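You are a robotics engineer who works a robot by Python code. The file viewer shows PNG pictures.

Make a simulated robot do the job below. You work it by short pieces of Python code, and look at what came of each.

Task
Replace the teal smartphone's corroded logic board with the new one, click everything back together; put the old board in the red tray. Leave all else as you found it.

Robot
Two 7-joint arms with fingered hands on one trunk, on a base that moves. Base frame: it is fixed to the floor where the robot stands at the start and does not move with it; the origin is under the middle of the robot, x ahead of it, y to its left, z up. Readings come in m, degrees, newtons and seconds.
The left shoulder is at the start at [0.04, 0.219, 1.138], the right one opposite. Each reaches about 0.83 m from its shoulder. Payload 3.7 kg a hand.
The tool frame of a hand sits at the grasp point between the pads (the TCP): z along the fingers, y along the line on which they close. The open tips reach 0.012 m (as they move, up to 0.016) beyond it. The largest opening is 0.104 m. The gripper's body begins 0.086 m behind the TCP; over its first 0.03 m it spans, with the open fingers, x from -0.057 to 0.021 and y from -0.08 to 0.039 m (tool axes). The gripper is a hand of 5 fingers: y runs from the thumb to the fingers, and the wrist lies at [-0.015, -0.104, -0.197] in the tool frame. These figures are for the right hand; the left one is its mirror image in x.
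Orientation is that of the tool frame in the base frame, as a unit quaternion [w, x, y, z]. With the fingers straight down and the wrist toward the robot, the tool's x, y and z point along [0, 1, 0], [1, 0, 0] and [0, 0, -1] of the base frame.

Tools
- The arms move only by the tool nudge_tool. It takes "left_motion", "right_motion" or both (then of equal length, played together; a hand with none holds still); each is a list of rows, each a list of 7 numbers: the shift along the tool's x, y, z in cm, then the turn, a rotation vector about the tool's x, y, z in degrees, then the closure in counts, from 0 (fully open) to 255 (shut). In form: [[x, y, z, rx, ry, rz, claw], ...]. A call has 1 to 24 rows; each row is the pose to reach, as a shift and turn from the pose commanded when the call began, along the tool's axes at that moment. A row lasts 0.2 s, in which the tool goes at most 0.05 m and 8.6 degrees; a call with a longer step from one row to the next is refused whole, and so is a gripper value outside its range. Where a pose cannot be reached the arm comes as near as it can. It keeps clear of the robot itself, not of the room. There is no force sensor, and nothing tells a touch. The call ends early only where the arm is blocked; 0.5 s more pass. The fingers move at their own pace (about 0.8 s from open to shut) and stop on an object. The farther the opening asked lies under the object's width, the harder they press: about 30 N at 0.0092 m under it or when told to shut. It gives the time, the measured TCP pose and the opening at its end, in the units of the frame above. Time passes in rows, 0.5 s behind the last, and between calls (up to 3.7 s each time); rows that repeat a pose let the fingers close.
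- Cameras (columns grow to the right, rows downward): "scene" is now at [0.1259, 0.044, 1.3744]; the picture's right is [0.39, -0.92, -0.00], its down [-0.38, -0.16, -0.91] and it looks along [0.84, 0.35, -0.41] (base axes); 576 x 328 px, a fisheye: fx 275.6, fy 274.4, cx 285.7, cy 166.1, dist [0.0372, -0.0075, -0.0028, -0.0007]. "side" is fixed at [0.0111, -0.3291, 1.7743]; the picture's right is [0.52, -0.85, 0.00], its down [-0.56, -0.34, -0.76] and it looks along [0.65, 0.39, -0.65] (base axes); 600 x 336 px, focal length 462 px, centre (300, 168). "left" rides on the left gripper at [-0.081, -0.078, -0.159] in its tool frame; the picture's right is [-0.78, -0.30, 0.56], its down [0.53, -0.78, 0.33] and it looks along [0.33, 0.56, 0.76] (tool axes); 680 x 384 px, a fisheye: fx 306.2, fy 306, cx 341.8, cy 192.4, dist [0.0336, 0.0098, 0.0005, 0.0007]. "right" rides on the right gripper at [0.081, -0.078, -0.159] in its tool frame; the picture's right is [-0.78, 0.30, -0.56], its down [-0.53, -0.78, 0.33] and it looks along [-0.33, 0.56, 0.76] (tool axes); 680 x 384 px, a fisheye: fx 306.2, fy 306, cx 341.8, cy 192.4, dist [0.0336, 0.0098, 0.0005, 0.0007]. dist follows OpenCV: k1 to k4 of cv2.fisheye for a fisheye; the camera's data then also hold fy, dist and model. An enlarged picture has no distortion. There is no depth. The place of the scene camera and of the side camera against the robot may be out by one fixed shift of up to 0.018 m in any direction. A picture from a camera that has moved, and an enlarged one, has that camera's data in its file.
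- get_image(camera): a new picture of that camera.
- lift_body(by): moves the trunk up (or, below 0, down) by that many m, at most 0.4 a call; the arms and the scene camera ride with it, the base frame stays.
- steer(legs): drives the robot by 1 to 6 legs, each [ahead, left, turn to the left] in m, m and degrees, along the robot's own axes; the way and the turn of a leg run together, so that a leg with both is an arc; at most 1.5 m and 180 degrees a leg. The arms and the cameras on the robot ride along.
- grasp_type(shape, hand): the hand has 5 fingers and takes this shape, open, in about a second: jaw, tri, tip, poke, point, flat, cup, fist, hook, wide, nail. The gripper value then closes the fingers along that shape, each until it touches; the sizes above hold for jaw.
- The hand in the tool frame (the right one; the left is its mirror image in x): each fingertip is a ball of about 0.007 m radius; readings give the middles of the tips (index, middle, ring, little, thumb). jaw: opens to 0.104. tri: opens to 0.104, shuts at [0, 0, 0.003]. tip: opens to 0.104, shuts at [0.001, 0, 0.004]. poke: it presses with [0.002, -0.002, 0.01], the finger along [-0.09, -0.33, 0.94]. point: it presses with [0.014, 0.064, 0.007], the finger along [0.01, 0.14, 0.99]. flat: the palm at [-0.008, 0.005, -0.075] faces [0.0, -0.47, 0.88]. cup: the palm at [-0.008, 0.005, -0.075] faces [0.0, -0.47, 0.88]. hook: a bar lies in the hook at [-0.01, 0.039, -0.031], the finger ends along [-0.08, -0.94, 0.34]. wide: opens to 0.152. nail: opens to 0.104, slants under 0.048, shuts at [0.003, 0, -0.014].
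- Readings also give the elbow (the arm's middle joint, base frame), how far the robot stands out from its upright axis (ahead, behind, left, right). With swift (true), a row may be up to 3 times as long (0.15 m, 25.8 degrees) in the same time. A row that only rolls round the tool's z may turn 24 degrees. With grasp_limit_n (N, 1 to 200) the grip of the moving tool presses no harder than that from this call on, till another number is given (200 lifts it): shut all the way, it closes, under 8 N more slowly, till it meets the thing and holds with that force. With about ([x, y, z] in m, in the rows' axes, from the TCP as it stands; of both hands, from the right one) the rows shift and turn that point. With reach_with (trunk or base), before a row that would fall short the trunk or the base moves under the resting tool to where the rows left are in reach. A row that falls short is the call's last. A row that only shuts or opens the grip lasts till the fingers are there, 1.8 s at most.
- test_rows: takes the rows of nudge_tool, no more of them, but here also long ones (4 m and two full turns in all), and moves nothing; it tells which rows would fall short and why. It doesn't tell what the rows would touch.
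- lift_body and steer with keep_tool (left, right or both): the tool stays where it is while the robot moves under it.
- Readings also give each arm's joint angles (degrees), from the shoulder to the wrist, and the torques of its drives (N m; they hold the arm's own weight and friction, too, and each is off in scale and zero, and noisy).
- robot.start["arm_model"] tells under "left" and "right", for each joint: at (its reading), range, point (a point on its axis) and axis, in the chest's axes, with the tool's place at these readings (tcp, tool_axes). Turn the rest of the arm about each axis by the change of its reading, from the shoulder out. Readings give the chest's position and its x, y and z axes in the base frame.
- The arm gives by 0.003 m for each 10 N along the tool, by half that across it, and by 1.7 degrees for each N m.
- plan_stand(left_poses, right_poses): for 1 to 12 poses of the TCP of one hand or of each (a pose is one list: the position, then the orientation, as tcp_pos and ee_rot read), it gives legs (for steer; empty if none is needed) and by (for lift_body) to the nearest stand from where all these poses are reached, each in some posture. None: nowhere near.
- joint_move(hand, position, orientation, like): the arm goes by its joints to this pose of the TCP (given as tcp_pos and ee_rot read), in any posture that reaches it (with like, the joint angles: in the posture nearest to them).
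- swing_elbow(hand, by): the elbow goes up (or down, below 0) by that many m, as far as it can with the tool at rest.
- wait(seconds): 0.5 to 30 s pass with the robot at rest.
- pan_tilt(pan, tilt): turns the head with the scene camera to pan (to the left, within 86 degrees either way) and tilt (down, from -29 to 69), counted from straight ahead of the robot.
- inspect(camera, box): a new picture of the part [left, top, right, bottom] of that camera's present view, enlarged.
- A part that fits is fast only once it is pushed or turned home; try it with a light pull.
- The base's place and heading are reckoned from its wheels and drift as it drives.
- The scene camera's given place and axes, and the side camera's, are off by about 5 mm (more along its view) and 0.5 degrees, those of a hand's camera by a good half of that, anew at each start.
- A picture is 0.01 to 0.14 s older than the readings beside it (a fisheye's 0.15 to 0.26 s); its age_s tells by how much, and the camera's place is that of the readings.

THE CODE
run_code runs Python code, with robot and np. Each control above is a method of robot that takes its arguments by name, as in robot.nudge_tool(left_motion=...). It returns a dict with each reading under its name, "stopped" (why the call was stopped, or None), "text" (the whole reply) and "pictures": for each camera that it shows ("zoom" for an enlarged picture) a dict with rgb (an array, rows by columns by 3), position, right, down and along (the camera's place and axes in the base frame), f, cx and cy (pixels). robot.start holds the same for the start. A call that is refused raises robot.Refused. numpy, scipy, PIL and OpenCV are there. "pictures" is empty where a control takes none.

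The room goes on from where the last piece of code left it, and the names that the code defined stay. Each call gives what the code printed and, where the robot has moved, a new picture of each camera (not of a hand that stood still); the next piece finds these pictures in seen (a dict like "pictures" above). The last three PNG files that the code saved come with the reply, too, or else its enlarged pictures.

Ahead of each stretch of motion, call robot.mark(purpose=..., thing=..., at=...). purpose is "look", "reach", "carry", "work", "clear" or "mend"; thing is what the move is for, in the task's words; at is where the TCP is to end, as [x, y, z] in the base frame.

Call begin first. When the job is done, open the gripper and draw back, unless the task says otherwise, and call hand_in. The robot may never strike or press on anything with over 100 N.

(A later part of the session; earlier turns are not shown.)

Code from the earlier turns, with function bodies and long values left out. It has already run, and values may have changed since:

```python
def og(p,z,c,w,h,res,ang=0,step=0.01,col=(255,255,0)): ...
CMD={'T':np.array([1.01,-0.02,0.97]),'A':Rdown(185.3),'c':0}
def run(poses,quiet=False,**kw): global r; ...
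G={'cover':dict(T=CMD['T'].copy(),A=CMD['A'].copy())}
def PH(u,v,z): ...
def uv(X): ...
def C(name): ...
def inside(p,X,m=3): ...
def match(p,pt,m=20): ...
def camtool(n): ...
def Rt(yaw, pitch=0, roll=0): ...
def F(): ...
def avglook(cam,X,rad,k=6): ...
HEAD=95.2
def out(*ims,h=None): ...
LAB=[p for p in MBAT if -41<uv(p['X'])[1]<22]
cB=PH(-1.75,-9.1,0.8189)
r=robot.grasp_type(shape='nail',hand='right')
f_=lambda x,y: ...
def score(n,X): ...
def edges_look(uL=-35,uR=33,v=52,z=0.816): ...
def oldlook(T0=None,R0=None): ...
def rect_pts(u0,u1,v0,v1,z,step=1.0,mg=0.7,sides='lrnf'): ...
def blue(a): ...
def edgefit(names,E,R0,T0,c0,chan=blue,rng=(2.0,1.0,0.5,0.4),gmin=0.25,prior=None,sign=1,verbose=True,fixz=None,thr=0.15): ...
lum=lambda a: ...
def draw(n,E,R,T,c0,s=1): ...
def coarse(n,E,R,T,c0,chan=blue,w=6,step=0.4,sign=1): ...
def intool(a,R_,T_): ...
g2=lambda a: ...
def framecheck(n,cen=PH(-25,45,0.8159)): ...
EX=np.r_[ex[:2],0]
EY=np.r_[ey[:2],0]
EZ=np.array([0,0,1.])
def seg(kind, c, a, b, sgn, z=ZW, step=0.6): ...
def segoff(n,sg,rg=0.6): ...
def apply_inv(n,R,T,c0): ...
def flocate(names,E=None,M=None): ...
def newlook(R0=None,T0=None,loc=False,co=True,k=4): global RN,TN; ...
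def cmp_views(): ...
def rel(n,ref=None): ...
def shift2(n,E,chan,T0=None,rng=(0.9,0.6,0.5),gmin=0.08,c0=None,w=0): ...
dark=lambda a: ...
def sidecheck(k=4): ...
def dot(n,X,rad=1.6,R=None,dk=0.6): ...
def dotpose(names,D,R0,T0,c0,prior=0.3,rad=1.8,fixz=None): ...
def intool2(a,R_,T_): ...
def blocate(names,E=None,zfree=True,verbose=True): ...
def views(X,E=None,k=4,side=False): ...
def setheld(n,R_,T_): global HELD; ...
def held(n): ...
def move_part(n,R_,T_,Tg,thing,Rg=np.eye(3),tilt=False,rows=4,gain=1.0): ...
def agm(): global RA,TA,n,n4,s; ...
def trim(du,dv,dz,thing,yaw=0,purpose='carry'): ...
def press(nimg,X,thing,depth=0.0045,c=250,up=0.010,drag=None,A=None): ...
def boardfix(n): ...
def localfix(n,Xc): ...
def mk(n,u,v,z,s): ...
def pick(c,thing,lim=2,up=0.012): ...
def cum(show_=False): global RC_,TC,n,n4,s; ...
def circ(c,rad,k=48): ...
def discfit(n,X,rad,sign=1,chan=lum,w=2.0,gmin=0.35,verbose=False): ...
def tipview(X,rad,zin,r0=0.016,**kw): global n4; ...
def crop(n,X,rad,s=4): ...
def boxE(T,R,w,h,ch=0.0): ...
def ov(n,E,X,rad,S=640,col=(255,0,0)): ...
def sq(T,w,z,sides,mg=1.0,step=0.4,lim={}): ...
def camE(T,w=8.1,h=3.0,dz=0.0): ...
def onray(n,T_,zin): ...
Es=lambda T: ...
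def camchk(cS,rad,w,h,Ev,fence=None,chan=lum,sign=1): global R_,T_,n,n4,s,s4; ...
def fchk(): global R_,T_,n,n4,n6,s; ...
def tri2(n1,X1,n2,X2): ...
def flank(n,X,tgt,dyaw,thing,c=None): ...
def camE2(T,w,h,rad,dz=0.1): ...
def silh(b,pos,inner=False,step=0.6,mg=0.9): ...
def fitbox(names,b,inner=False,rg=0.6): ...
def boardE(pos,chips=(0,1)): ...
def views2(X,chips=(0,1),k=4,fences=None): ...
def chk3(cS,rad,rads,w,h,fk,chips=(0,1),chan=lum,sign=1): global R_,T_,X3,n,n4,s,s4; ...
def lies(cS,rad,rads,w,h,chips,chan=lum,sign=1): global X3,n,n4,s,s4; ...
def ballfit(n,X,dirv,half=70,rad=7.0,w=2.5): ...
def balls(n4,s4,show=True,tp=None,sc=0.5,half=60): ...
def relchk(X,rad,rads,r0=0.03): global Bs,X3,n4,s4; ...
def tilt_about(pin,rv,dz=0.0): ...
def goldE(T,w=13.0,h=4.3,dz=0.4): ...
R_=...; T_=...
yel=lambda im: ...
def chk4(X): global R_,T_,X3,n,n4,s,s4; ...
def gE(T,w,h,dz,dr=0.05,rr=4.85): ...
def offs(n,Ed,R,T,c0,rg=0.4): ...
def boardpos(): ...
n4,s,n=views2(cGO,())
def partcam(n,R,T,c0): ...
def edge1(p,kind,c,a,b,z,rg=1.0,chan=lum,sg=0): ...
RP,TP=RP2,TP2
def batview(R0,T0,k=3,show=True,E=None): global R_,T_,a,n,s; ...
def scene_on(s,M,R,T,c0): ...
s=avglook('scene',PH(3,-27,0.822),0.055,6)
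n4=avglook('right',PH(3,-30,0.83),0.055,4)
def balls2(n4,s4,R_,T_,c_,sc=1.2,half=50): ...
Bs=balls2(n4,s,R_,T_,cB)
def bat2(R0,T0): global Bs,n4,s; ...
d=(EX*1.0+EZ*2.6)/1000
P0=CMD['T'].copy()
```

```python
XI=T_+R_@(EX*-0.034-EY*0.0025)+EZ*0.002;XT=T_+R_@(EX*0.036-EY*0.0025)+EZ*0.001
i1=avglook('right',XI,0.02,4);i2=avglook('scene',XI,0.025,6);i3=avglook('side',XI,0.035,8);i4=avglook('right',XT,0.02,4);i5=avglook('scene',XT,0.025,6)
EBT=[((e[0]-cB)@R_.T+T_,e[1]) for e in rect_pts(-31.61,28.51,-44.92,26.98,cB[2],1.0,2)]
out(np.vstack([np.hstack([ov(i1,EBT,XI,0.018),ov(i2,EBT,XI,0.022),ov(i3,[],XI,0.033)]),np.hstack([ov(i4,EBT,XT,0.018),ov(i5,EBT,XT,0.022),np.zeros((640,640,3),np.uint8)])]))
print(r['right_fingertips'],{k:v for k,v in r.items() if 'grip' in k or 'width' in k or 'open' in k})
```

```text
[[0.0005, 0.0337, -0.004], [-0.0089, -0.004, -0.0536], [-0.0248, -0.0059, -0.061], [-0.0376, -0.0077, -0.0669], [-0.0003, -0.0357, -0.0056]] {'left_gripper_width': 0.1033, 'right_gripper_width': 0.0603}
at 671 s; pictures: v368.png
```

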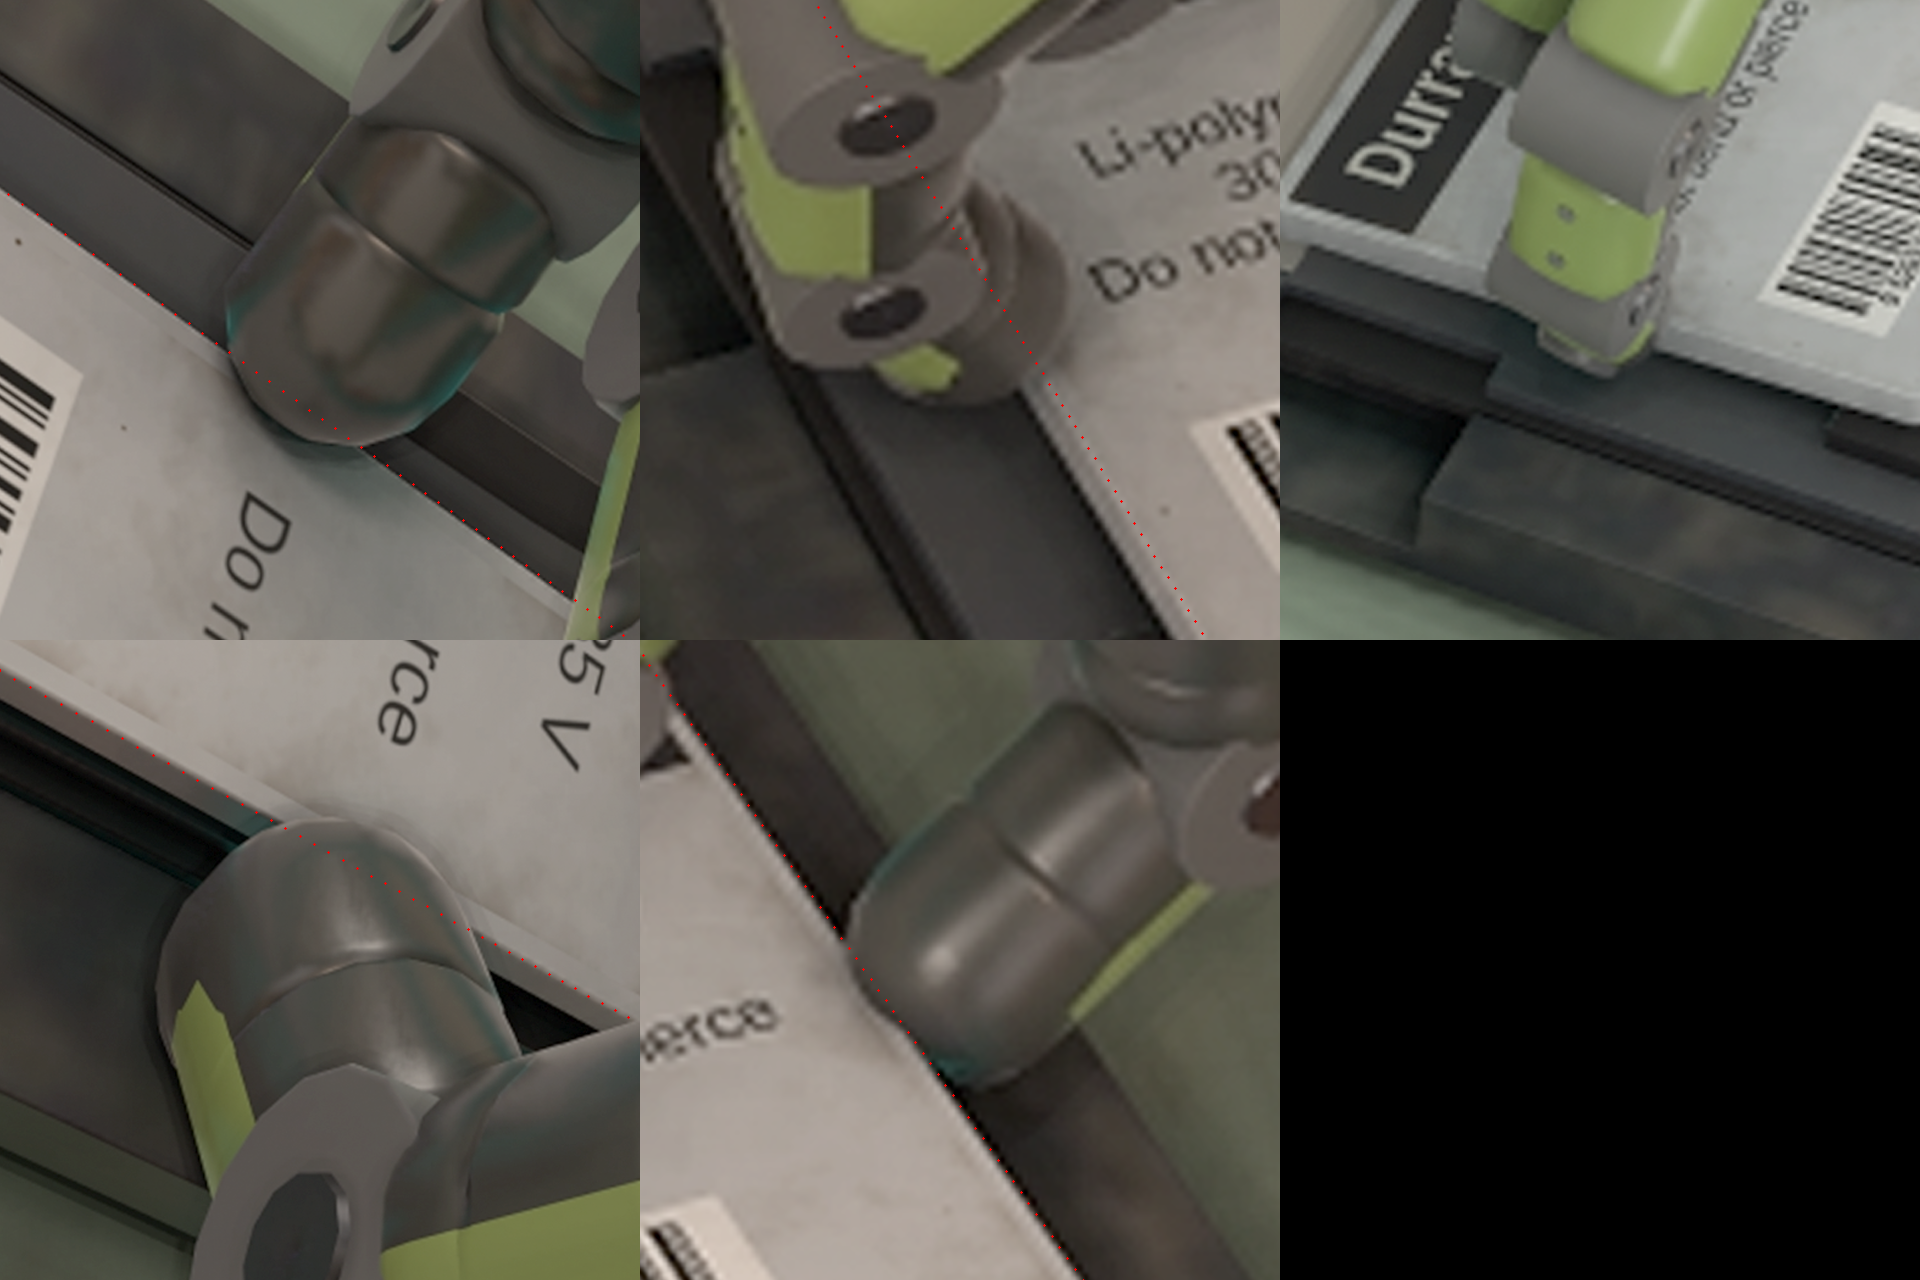

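```python
P0=CMD['T'].copy();A0=CMD['A']
robot.mark(purpose='carry',thing='battery',at=[float(x) for x in P0+EZ*0.004])
run([(P0+EZ*0.0006,A0,120),(P0+EZ*0.0008,A0,128),(P0+EZ*0.0008,A0,128),(P0+EZ*0.002,A0,128),(P0+EZ*0.0032,A0,128),(P0+EZ*0.004,A0,128)],grasp_limit_n=3.5);F()
batview(R_,T_+EZ*0.002)
```

```text
t 672.3 stop None tcp [1.0713 0.0387 0.8211] err mm [-2.  -1.5 -0.9] deg [-0.26  0.27 -0.14] w 0.0602 
  tips [-0.0003, 0.0332, -0.0038] [-0.0076, -0.0037, -0.054] [0.0, -0.0348, -0.0058] 
  q [64.5, 69.6, -79.6, 85.9, 123.5, -66.3, -83.8] tau [9.01, 6.01, 6.75, 1.56, 0.5, -0.07, 0.01] chest [0.7906, -0.4242, 1.1386]
  F [ 0.2 -0.6  0.1]
locate right 19 patches; offset [ 1.21  0.13  2.6  -0.03  0.3  -1.34] median res 0.52
track 13 obs; centre [  3.1 -27.3 821.4] moved [  4.8 -18.2   2.5] rot [-3.3 -1.1 -0.3] res 0.2
centre in tool [-2.86  0.5  -2.51] u axis [-0.002 -0.997 -0.073] v axis [-0.999 -0.001  0.054]
tips in part frame [-32.6  -2.7   3.5] [35.4 -3.   0.5]
to bay [  4.7 -18.4   2.5]
at 672 s; pictures: scene, side, v369.png
```

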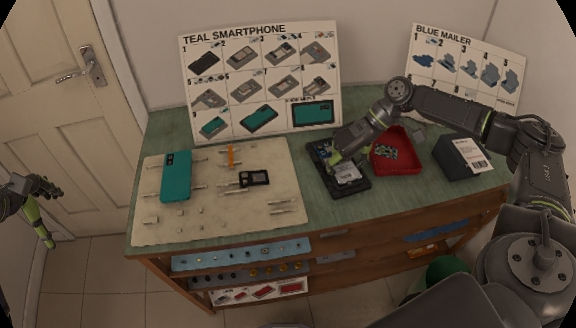

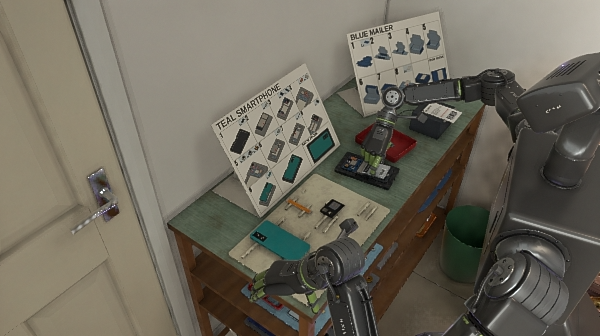

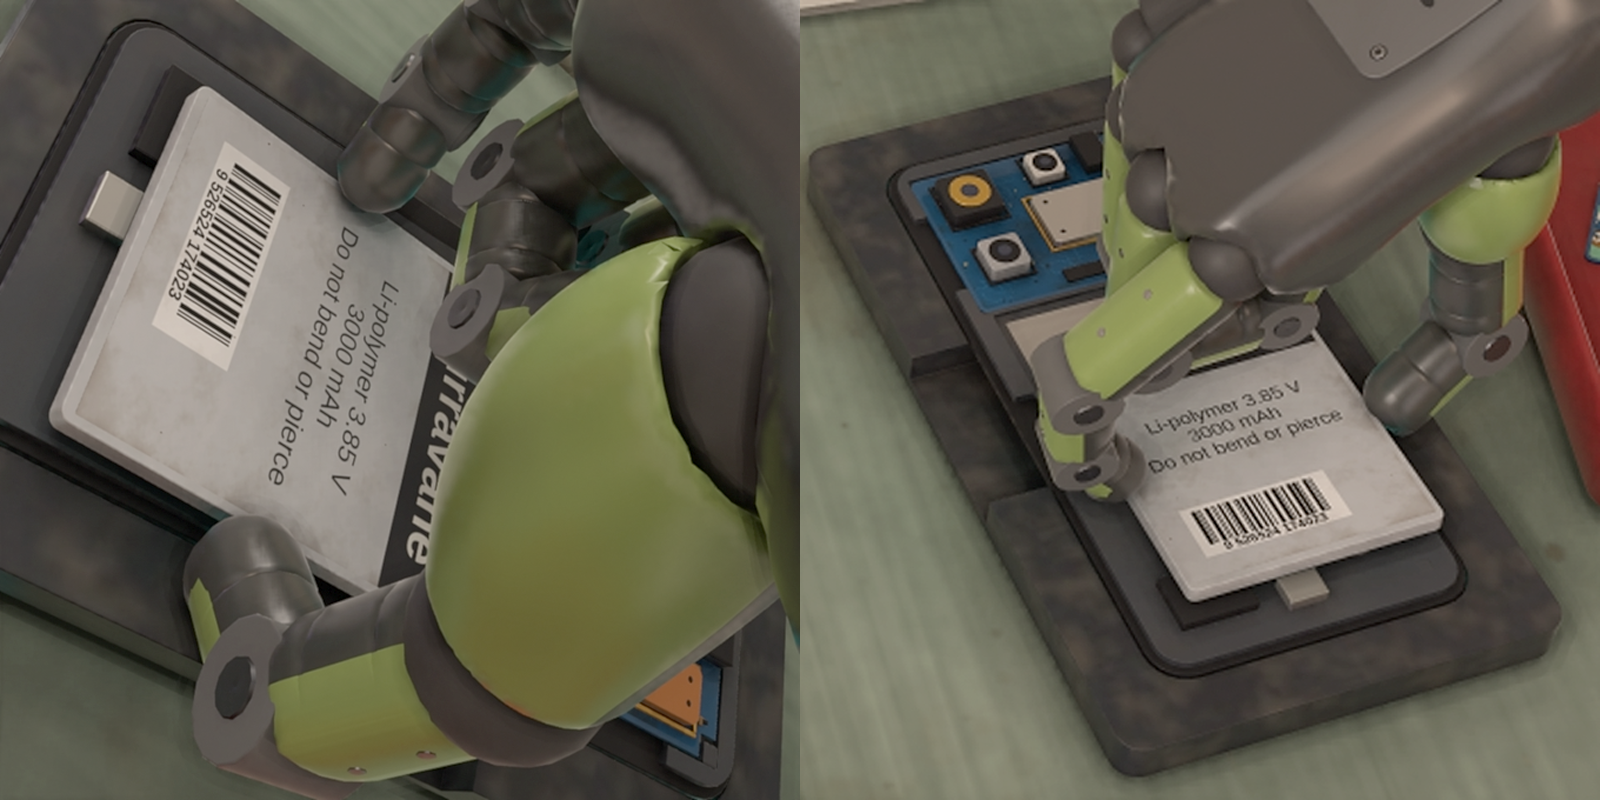

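```python
P0=CMD['T'].copy();A0=CMD['A'];d=(EY*6+EZ*1.5)/1000
robot.mark(purpose='carry',thing='battery',at=[float(x) for x in P0+d])
run([(P0+d*[0.15,0.15,0.5],A0,128),(P0+d*[0.5,0.5,0.9],A0,128),(P0+d*[0.85,0.85,1],A0,128),(P0+d,A0,128)]);F()
batview(R_,T_+EY*0.006+EZ*0.0005)
```

```text
t 673.6 stop None tcp [1.0716 0.0456 0.8227] err mm [-1.3 -0.5 -0.8] deg [-0.26  0.27 -0.14] w 0.0557 
  tips [0.0001, 0.0316, -0.0086] [-0.0094, -0.0042, -0.0477] [0.0001, -0.0331, -0.009] 
  q [64.9, 68.8, -79.3, 84.6, 123.4, -67.1, -83.8] tau [8.67, 6.07, 6.78, 1.48, 0.56, 0.06, -0.02] chest [0.7906, -0.4242, 1.1386]
  F [-0.4 -0.1 -0.4]
locate right 19 patches; offset [2.16 0.59 1.14 1.55 0.26 0.11] median res 0.42
track: too few 0
centre in tool [-3.27  0.56  0.32] u axis [-0.002 -0.997 -0.073] v axis [-0.999 -0.002  0.054]
tips in part frame [-30.4  -3.9  11. ] [34.2 -3.8  6.7]
to bay [  4.7 -12.4   3. ]
at 674 s; pictures: scene, right, side, v370.png
```

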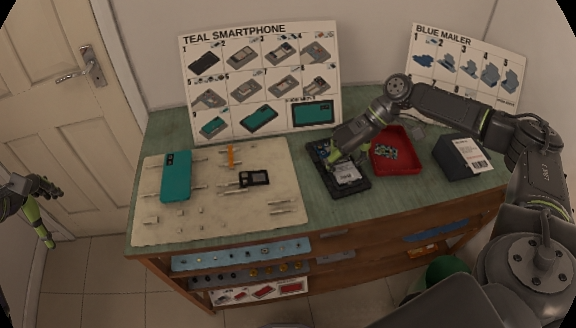

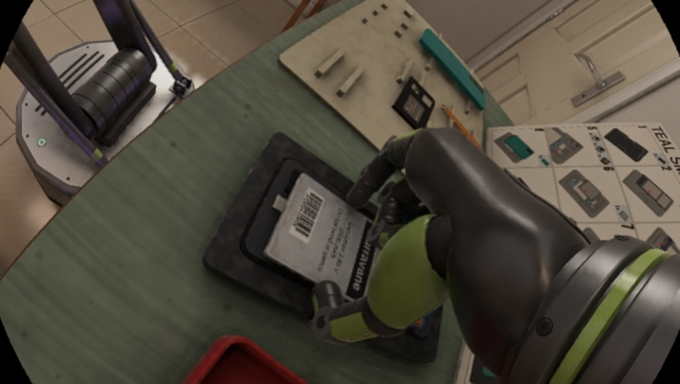

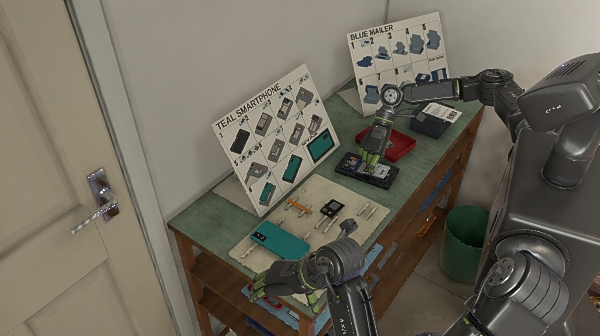

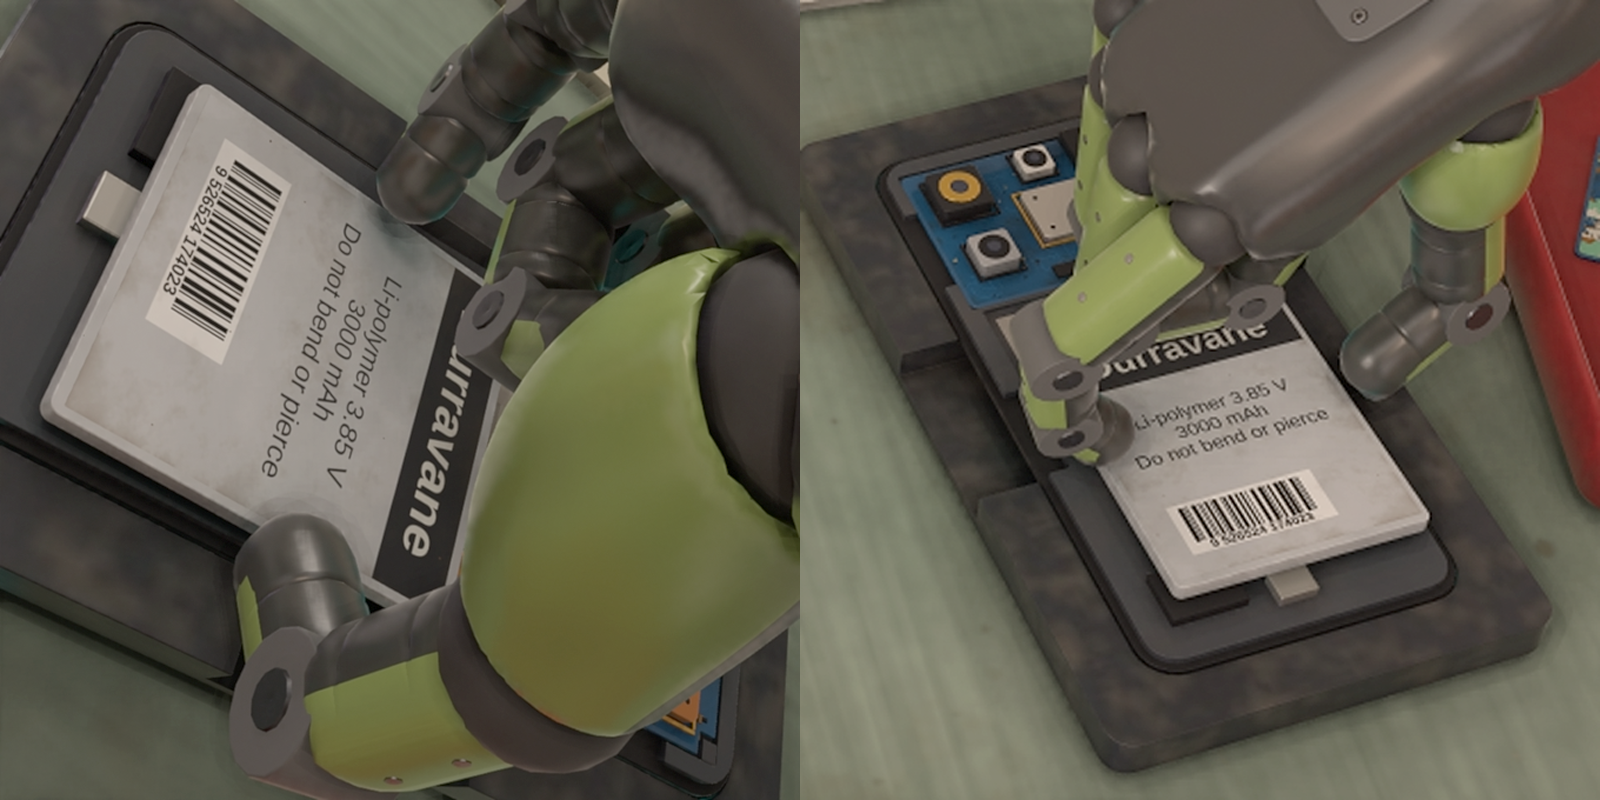

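```python
batview(RP,TP,show=False);RP,TP=R_,T_
t,A=camtool(n);tp=np.array(r['right_fingertips']);print([uv(t+A@tp[i]) for i in(0,4)],np.round((CMD['T']-t)*1000,1))
out(og(C(n),0.8161,PH(0,-15,0.8161),0.11,0.11,0.0001,HEAD,0.005))
```

```text
locate right 19 patches; offset [ 2.09  0.47  1.15  1.06  0.64 -0.41] median res 0.46
track 14 obs; centre [  2.5 -27.5 821.6] moved [  4.2 -18.4   2.7] rot [-2.3  0.  -0.4] res 0.1
centre in tool [2.96 1.15 0.77] u axis [ 0.    -0.999 -0.052] v axis [-0.999 -0.002  0.038]
tips in part frame [-30.    2.4  11. ] [34.7  2.6  8.1]
to bay [  4.1 -18.6   2.7]
[array([-27.4, -24.4, 832.5]), array([ 37.2, -24.9, 829.5])] [ 2.7 -0.8  1.2]
at 674 s; pictures: v371.png
```

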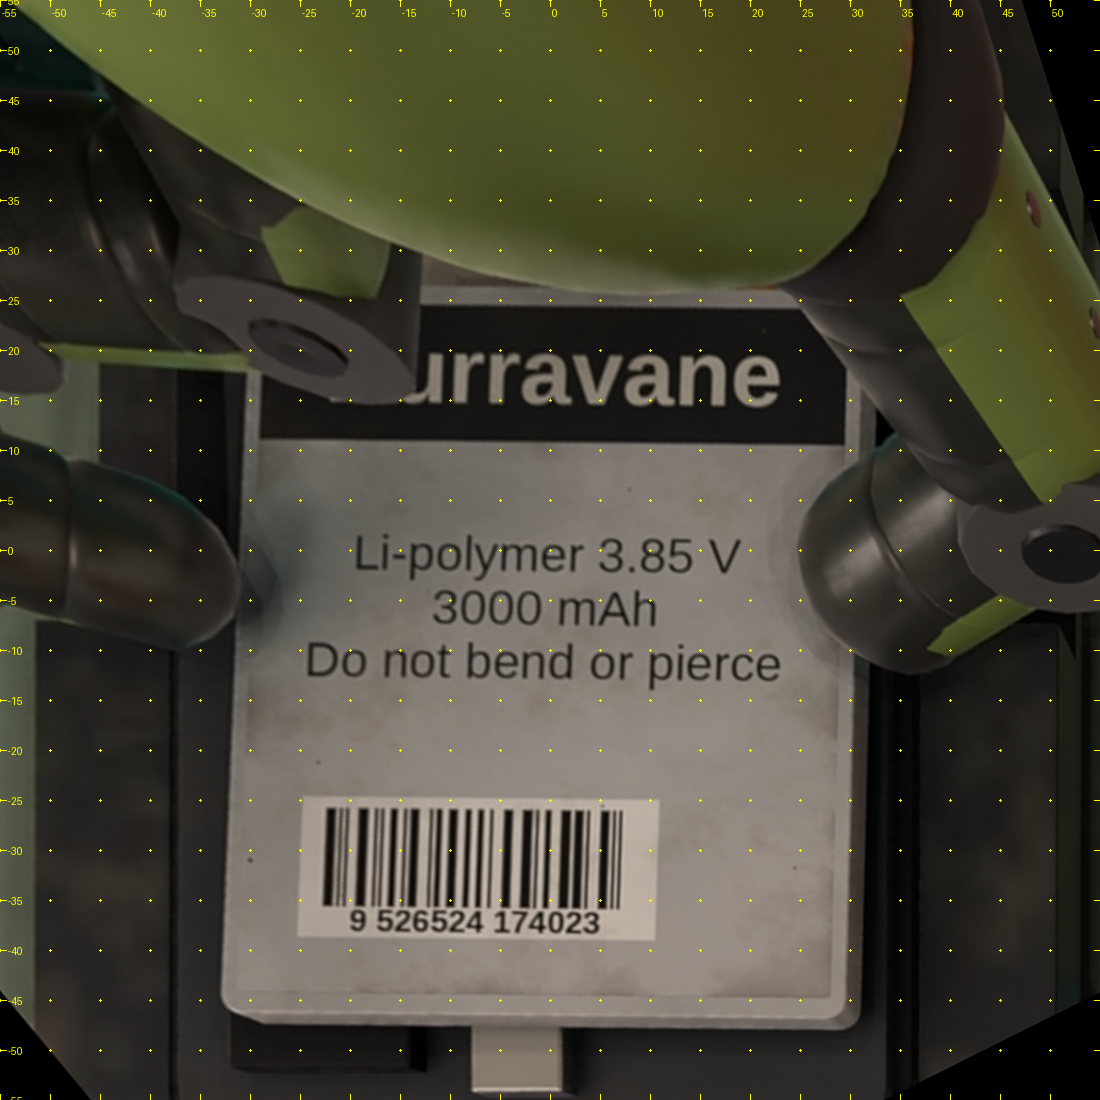

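```python
AB2=Rt(HEAD+90-0.4,-1.4);print(np.round(AB2,3),np.round(G['bat_park']['A'],3))
tg=PH(2.7,-15.2,0.8216)-AB2@np.array([0.1,0,-4.8])/1000
Pg=tg+np.array([2.3,-0.6,0.3])/1000;P=Pg+EZ*0.0022;P0=CMD['T'].copy();print(P,P0)
robot.mark(purpose='mend',thing='battery',at=[float(x) for x in Pg])
d=P-P0
run([(P0+d*[0.25,0.25,0]+EZ*0.002,CMD['A'],112),(P0+d*[0.7,0.7,0]+EZ*0.003,AB2,101),(P0+d*[1,1,0]+EZ*0.002,AB2,101),(P0+d*[1,1,0.5],AB2,101),(P,AB2,101)]);F()
def tipsuv():
    t,A=camtool(n);tp=np.array(r['right_fingertips']);print('tips',[uv(t+A@tp[i]) for i in(0,4)],'cmd-t',np.round((CMD['T']-t)*1000,1))
batview(RP,TP);tipsuv()
```

```text
[[ 0.05  -0.998 -0.024]
 [-0.999 -0.05  -0.001]
 [ 0.     0.024 -1.   ]] [[ 0.057 -0.997 -0.049]
 [-0.998 -0.057 -0.003]
 [-0.     0.049 -0.999]]
[1.071  0.0557 0.8193] [1.0729 0.0461 0.8235]
t 675.0 stop None tcp [1.0696 0.0551 0.8171] err mm [-1.4 -0.6 -2.2] deg [-0.3   0.21 -0.04] w 0.0627 
  tips [-0.0001, 0.0392, -0.003] [-0.0092, -0.0039, -0.0477] [0.0001, -0.0405, -0.0032] 
  q [65.4, 66.5, -79.4, 82.4, 121.4, -67.6, -82.9] tau [9.08, 5.44, 6.75, 1.3, 0.57, 0.08, -0.05] chest [0.7905, -0.4241, 1.1386]
  F [-0.5  0.1 -0.5]
locate right 19 patches; offset [ 2.96  0.33 -0.3   1.19  0.03 -1.13] median res 0.45
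track 15 obs; centre [  2.5 -27.5 821.6] moved [  4.2 -18.4   2.7] rot [-2.3  0.1 -0.4] res 0.1
centre in tool [13.8  -0.9  -2.75] u axis [ 0.    -1.    -0.026] v axis [-0.999 -0.001  0.037]
tips in part frame [-40.1  13.8   1.8] [39.6 13.7 -0.1]
to bay [  4.1 -18.6   2.7]
tips [array([-37.5, -13.4, 822.9]), array([ 42.1, -14.1, 821. ])] cmd-t [ 3.4 -1.9  0.4]
at 675 s; pictures: scene, right, side, v372.png
```

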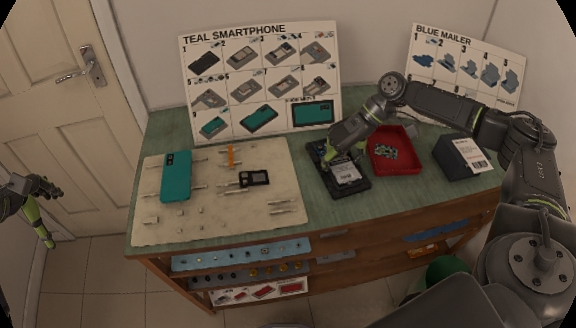

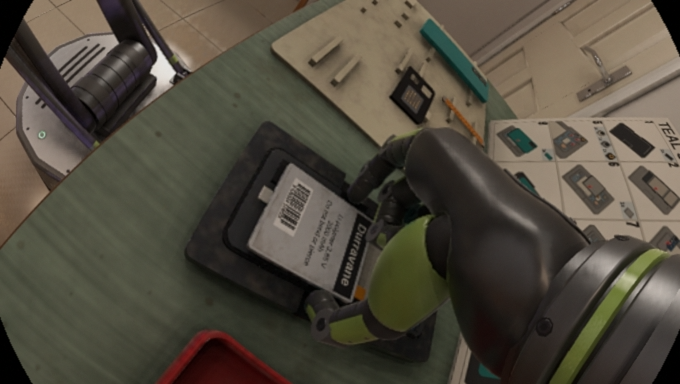

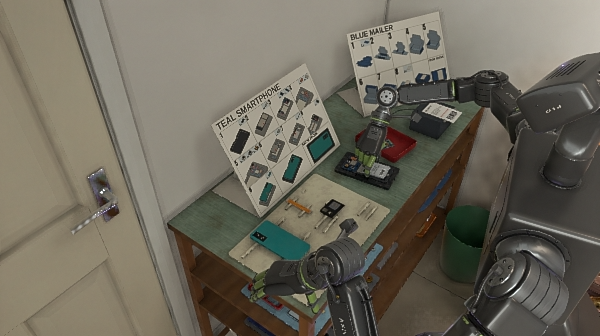

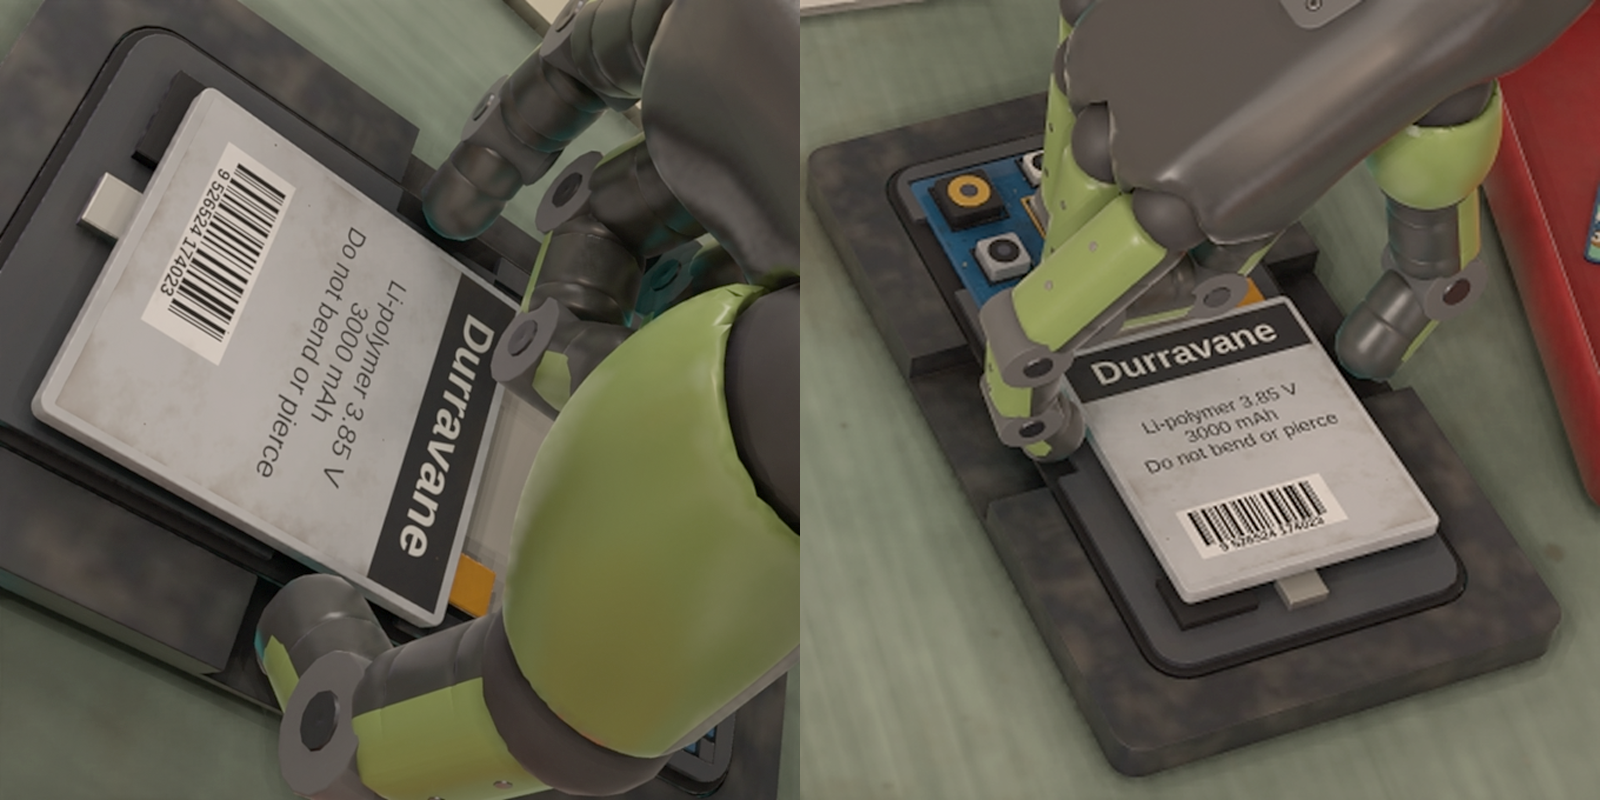

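```python
P0=CMD['T'].copy();A0=CMD['A'];d=(EX*0.4-EY*1.2-EZ*2.2)/1000
robot.mark(purpose='reach',thing='battery',at=[float(x) for x in P0+d])
run([(P0+d*[1,1,0.4],A0,104),(P0+d*[1,1,0.8],A0,112),(P0+d,A0,122),(P0+d,A0,130),(P0+d,A0,130)],grasp_limit_n=3.5);F()
batview(RP,TP,show=False);tipsuv()
```

```text
t 676.4 stop None tcp [1.0697 0.0546 0.8175] err mm [-1.7  0.1  0.4] deg [-0.22  0.3  -0.04] w 0.0602 
  tips [-0.0009, 0.0349, -0.0056] [-0.0086, -0.0033, -0.0534] [0.0003, -0.0344, -0.0061] 
  q [65.2, 66.7, -79.4, 82.7, 121.5, -67.4, -82.9] tau [8.81, 5.45, 6.29, 0.69, 0.19, 0.09, -0.07] chest [0.7903, -0.4243, 1.1387]
  F [ 0.6  0.4 -1.8]
locate right 20 patches; offset [ 2.37 -0.24  2.23  0.73  0.39 -2.65] median res 0.41
track 15 obs; centre [  1.5 -27.6 821.8] moved [  3.2 -18.5   2.9] rot [-3.5 -1.3 -0.2] res 0.1
centre in tool [12.16  0.41 -4.73] u axis [-0.002 -0.999 -0.049] v axis [-0.998 -0.001  0.057]
tips in part frame [-34.4  13.    3.3] [34.8 11.8  0.3]
to bay [  3.1 -18.7   2.9]
tips [array([-32.9, -14.3, 823.5]), array([ 36.4, -15.9, 822.2])] cmd-t [ 3.5 -1.4  0.1]
at 676 s; pictures: scene, side, 3449_zoom.png, 3450_zoom.png, 3451_zoom.png
```

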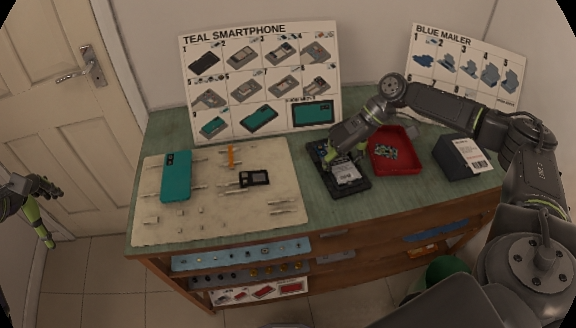

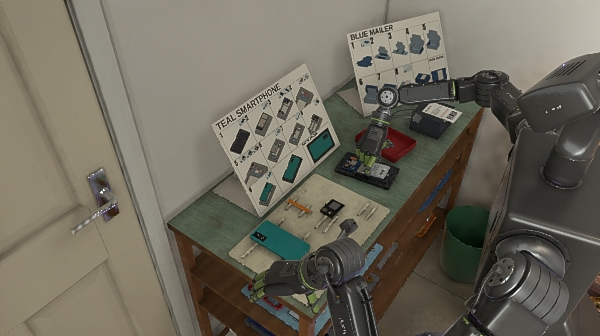

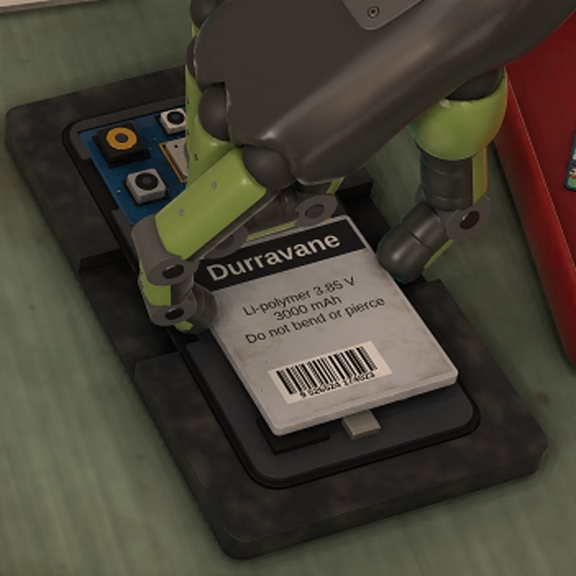

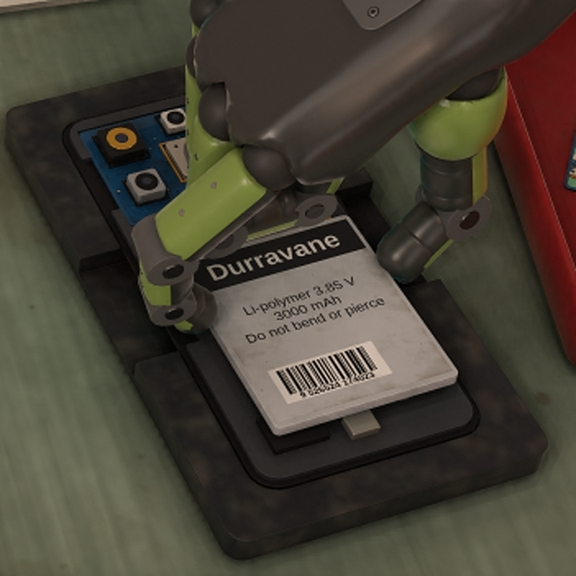

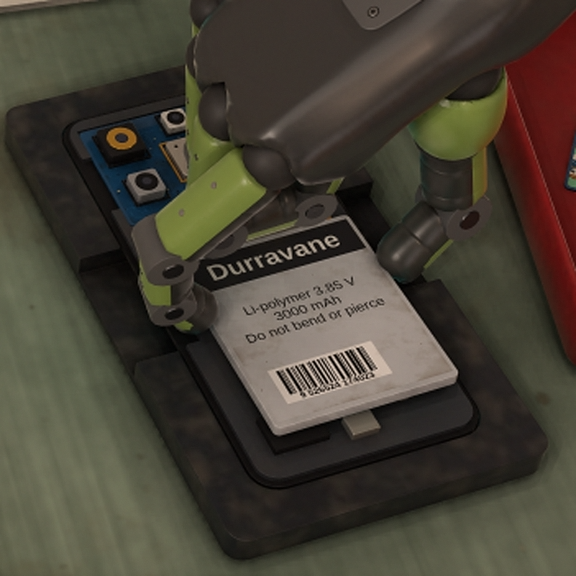

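```python
P,A2=tilt_about((0,-35,-6),(2.0,0,0),0.0)
robot.mark(purpose='mend',thing='battery',at=[float(x) for x in P])
P0=CMD['T'].copy();Pm,Am=tilt_about((0,-35,-6),(0.6,0,0),0.6)
run([(Pm,Am,109),(P,A2,109),(P,A2,109),(P,A2,120),(P,A2,130),(P,A2,130)],grasp_limit_n=3.5);F()
batview(R_,T_);tipsuv()
```

```text
t 678.2 stop None tcp [1.0686 0.0549 0.8158] err mm [-3.   0.4 -0.1] deg [-0.03  0.76  0.03] w 0.0592 
  tips [-0.0003, 0.0367, -0.0052] [-0.0093, -0.0038, -0.055] [0.0003, -0.0358, -0.0075] 
  q [65.7, 66.6, -79.8, 83.7, 119.4, -67.0, -81.2] tau [7.56, 6.28, 5.24, 0.9, -0.11, -0.18, -0.05] chest [0.7901, -0.4244, 1.1387]
  F [ 1.4 -0.7 -3.9]
locate right 22 patches; offset [ 1.87 -0.97  1.47  0.31  1.27 -1.39] median res 0.41
track 15 obs; centre [  1.1 -27.6 821.8] moved [  2.8 -18.5   2.9] rot [-3.4 -1.3 -0.4] res 0.1
centre in tool [12.54  0.26 -5.75] u axis [-0.    -1.    -0.021] v axis [-0.998 -0.001  0.06 ]
tips in part frame [-36.5  12.8   1. ] [36.  12.2  1.7]
to bay [  2.7 -18.7   2.9]
tips [array([-35.2, -14.5, 821.2]), array([ 37.3, -15.5, 823.6])] cmd-t [ 4.1 -1.8 -0.1]
at 678 s; pictures: scene, side, v373.png
```

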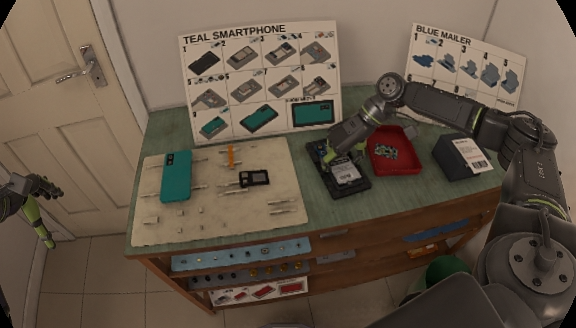

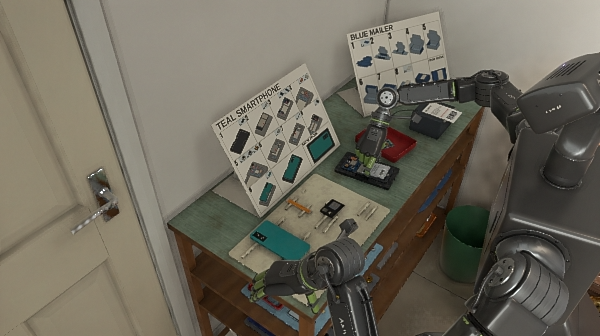

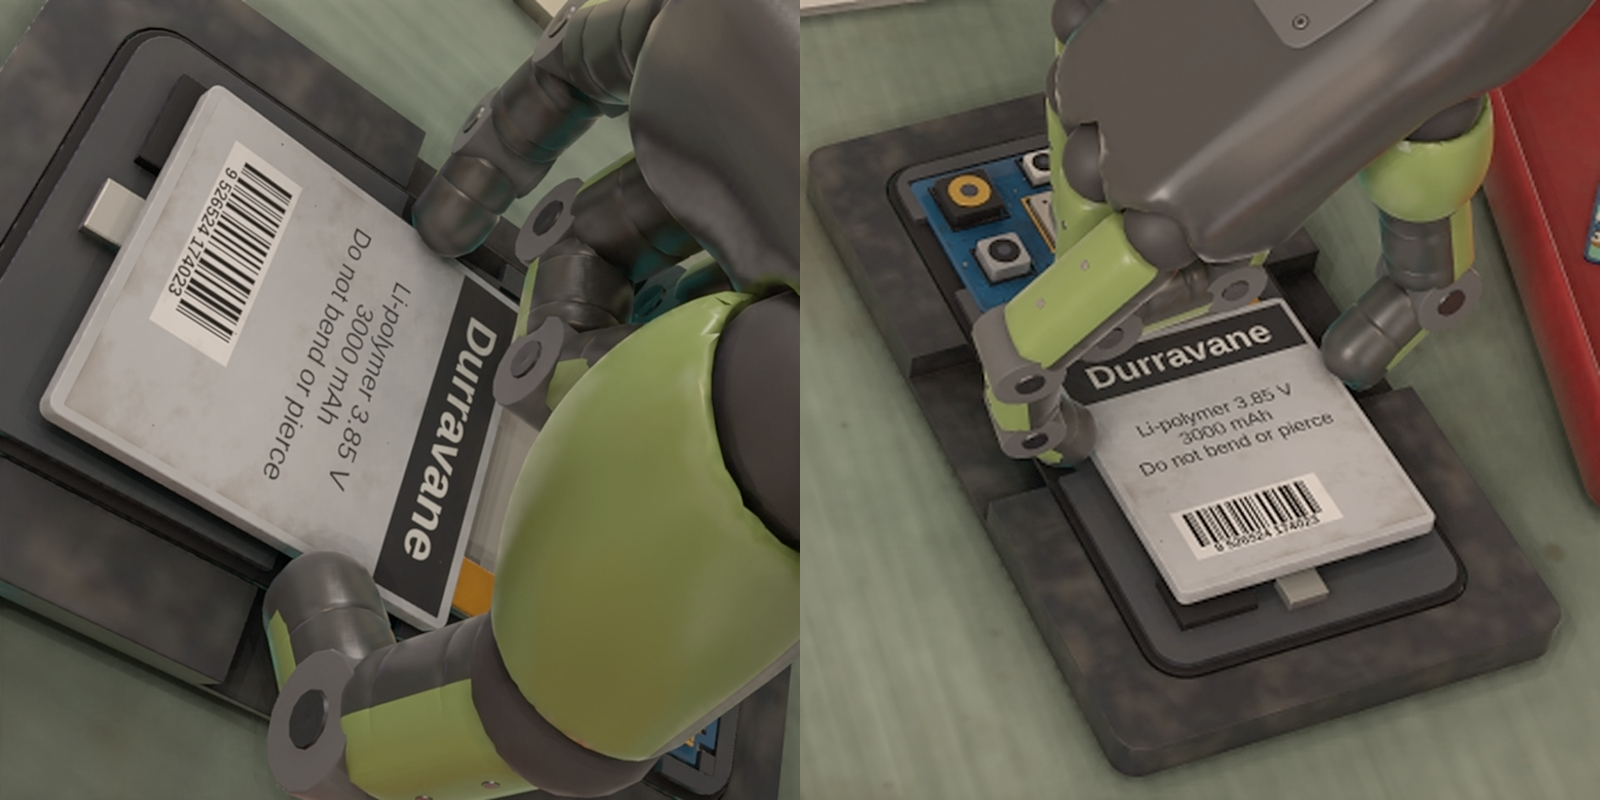

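```python
P0=CMD['T'].copy();A0=CMD['A']
robot.mark(purpose='carry',thing='battery',at=[float(x) for x in P0+EZ*0.004])
run([(P0+EZ*z/1000,A0,135) for z in (0.6,1.2,1.6,2.4,3.3,4.0)],grasp_limit_n=3.5);F()
batview(R_,T_+EZ*0.0015);tipsuv()
```

```text
t 679.8 stop None tcp [1.0701 0.0544 0.8201] err mm [-1.5 -0.1  0.2] deg [-0.03  0.44  0.03] w 0.0586 
  tips [0.001, 0.0333, -0.0061] [-0.0093, -0.0038, -0.055] [-0.0012, -0.0334, -0.0069] 
  q [66.1, 66.8, -79.6, 84.1, 119.1, -67.4, -80.6] tau [9.61, 4.65, 6.9, 1.63, 0.44, 0.0, 0.03] chest [0.7906, -0.4241, 1.1386]
  F [-0.  -0.2 -0.1]
locate right 21 patches; offset [ 0.82 -0.64  0.9   1.53  1.61 -2.16] median res 0.62
track 14 obs; centre [  3.5 -27.9 821.6] moved [  5.2 -18.8   2.7] rot [-3.4 -1.2 -0. ] res 0.1
centre in tool [12.29 -0.63 -3.1 ] u axis [-0.006 -1.    -0.017] v axis [-0.998  0.005  0.059]
tips in part frame [-33.9  11.3   4.2] [32.9 13.1  4. ]
to bay [  5.1 -19.    2.7]
tips [array([-30.4, -16.4, 824.4]), array([ 36.3, -14.6, 825.6])] cmd-t [ 2.6 -1.3  1.4]
at 680 s; pictures: scene, right, side, v374.png
```

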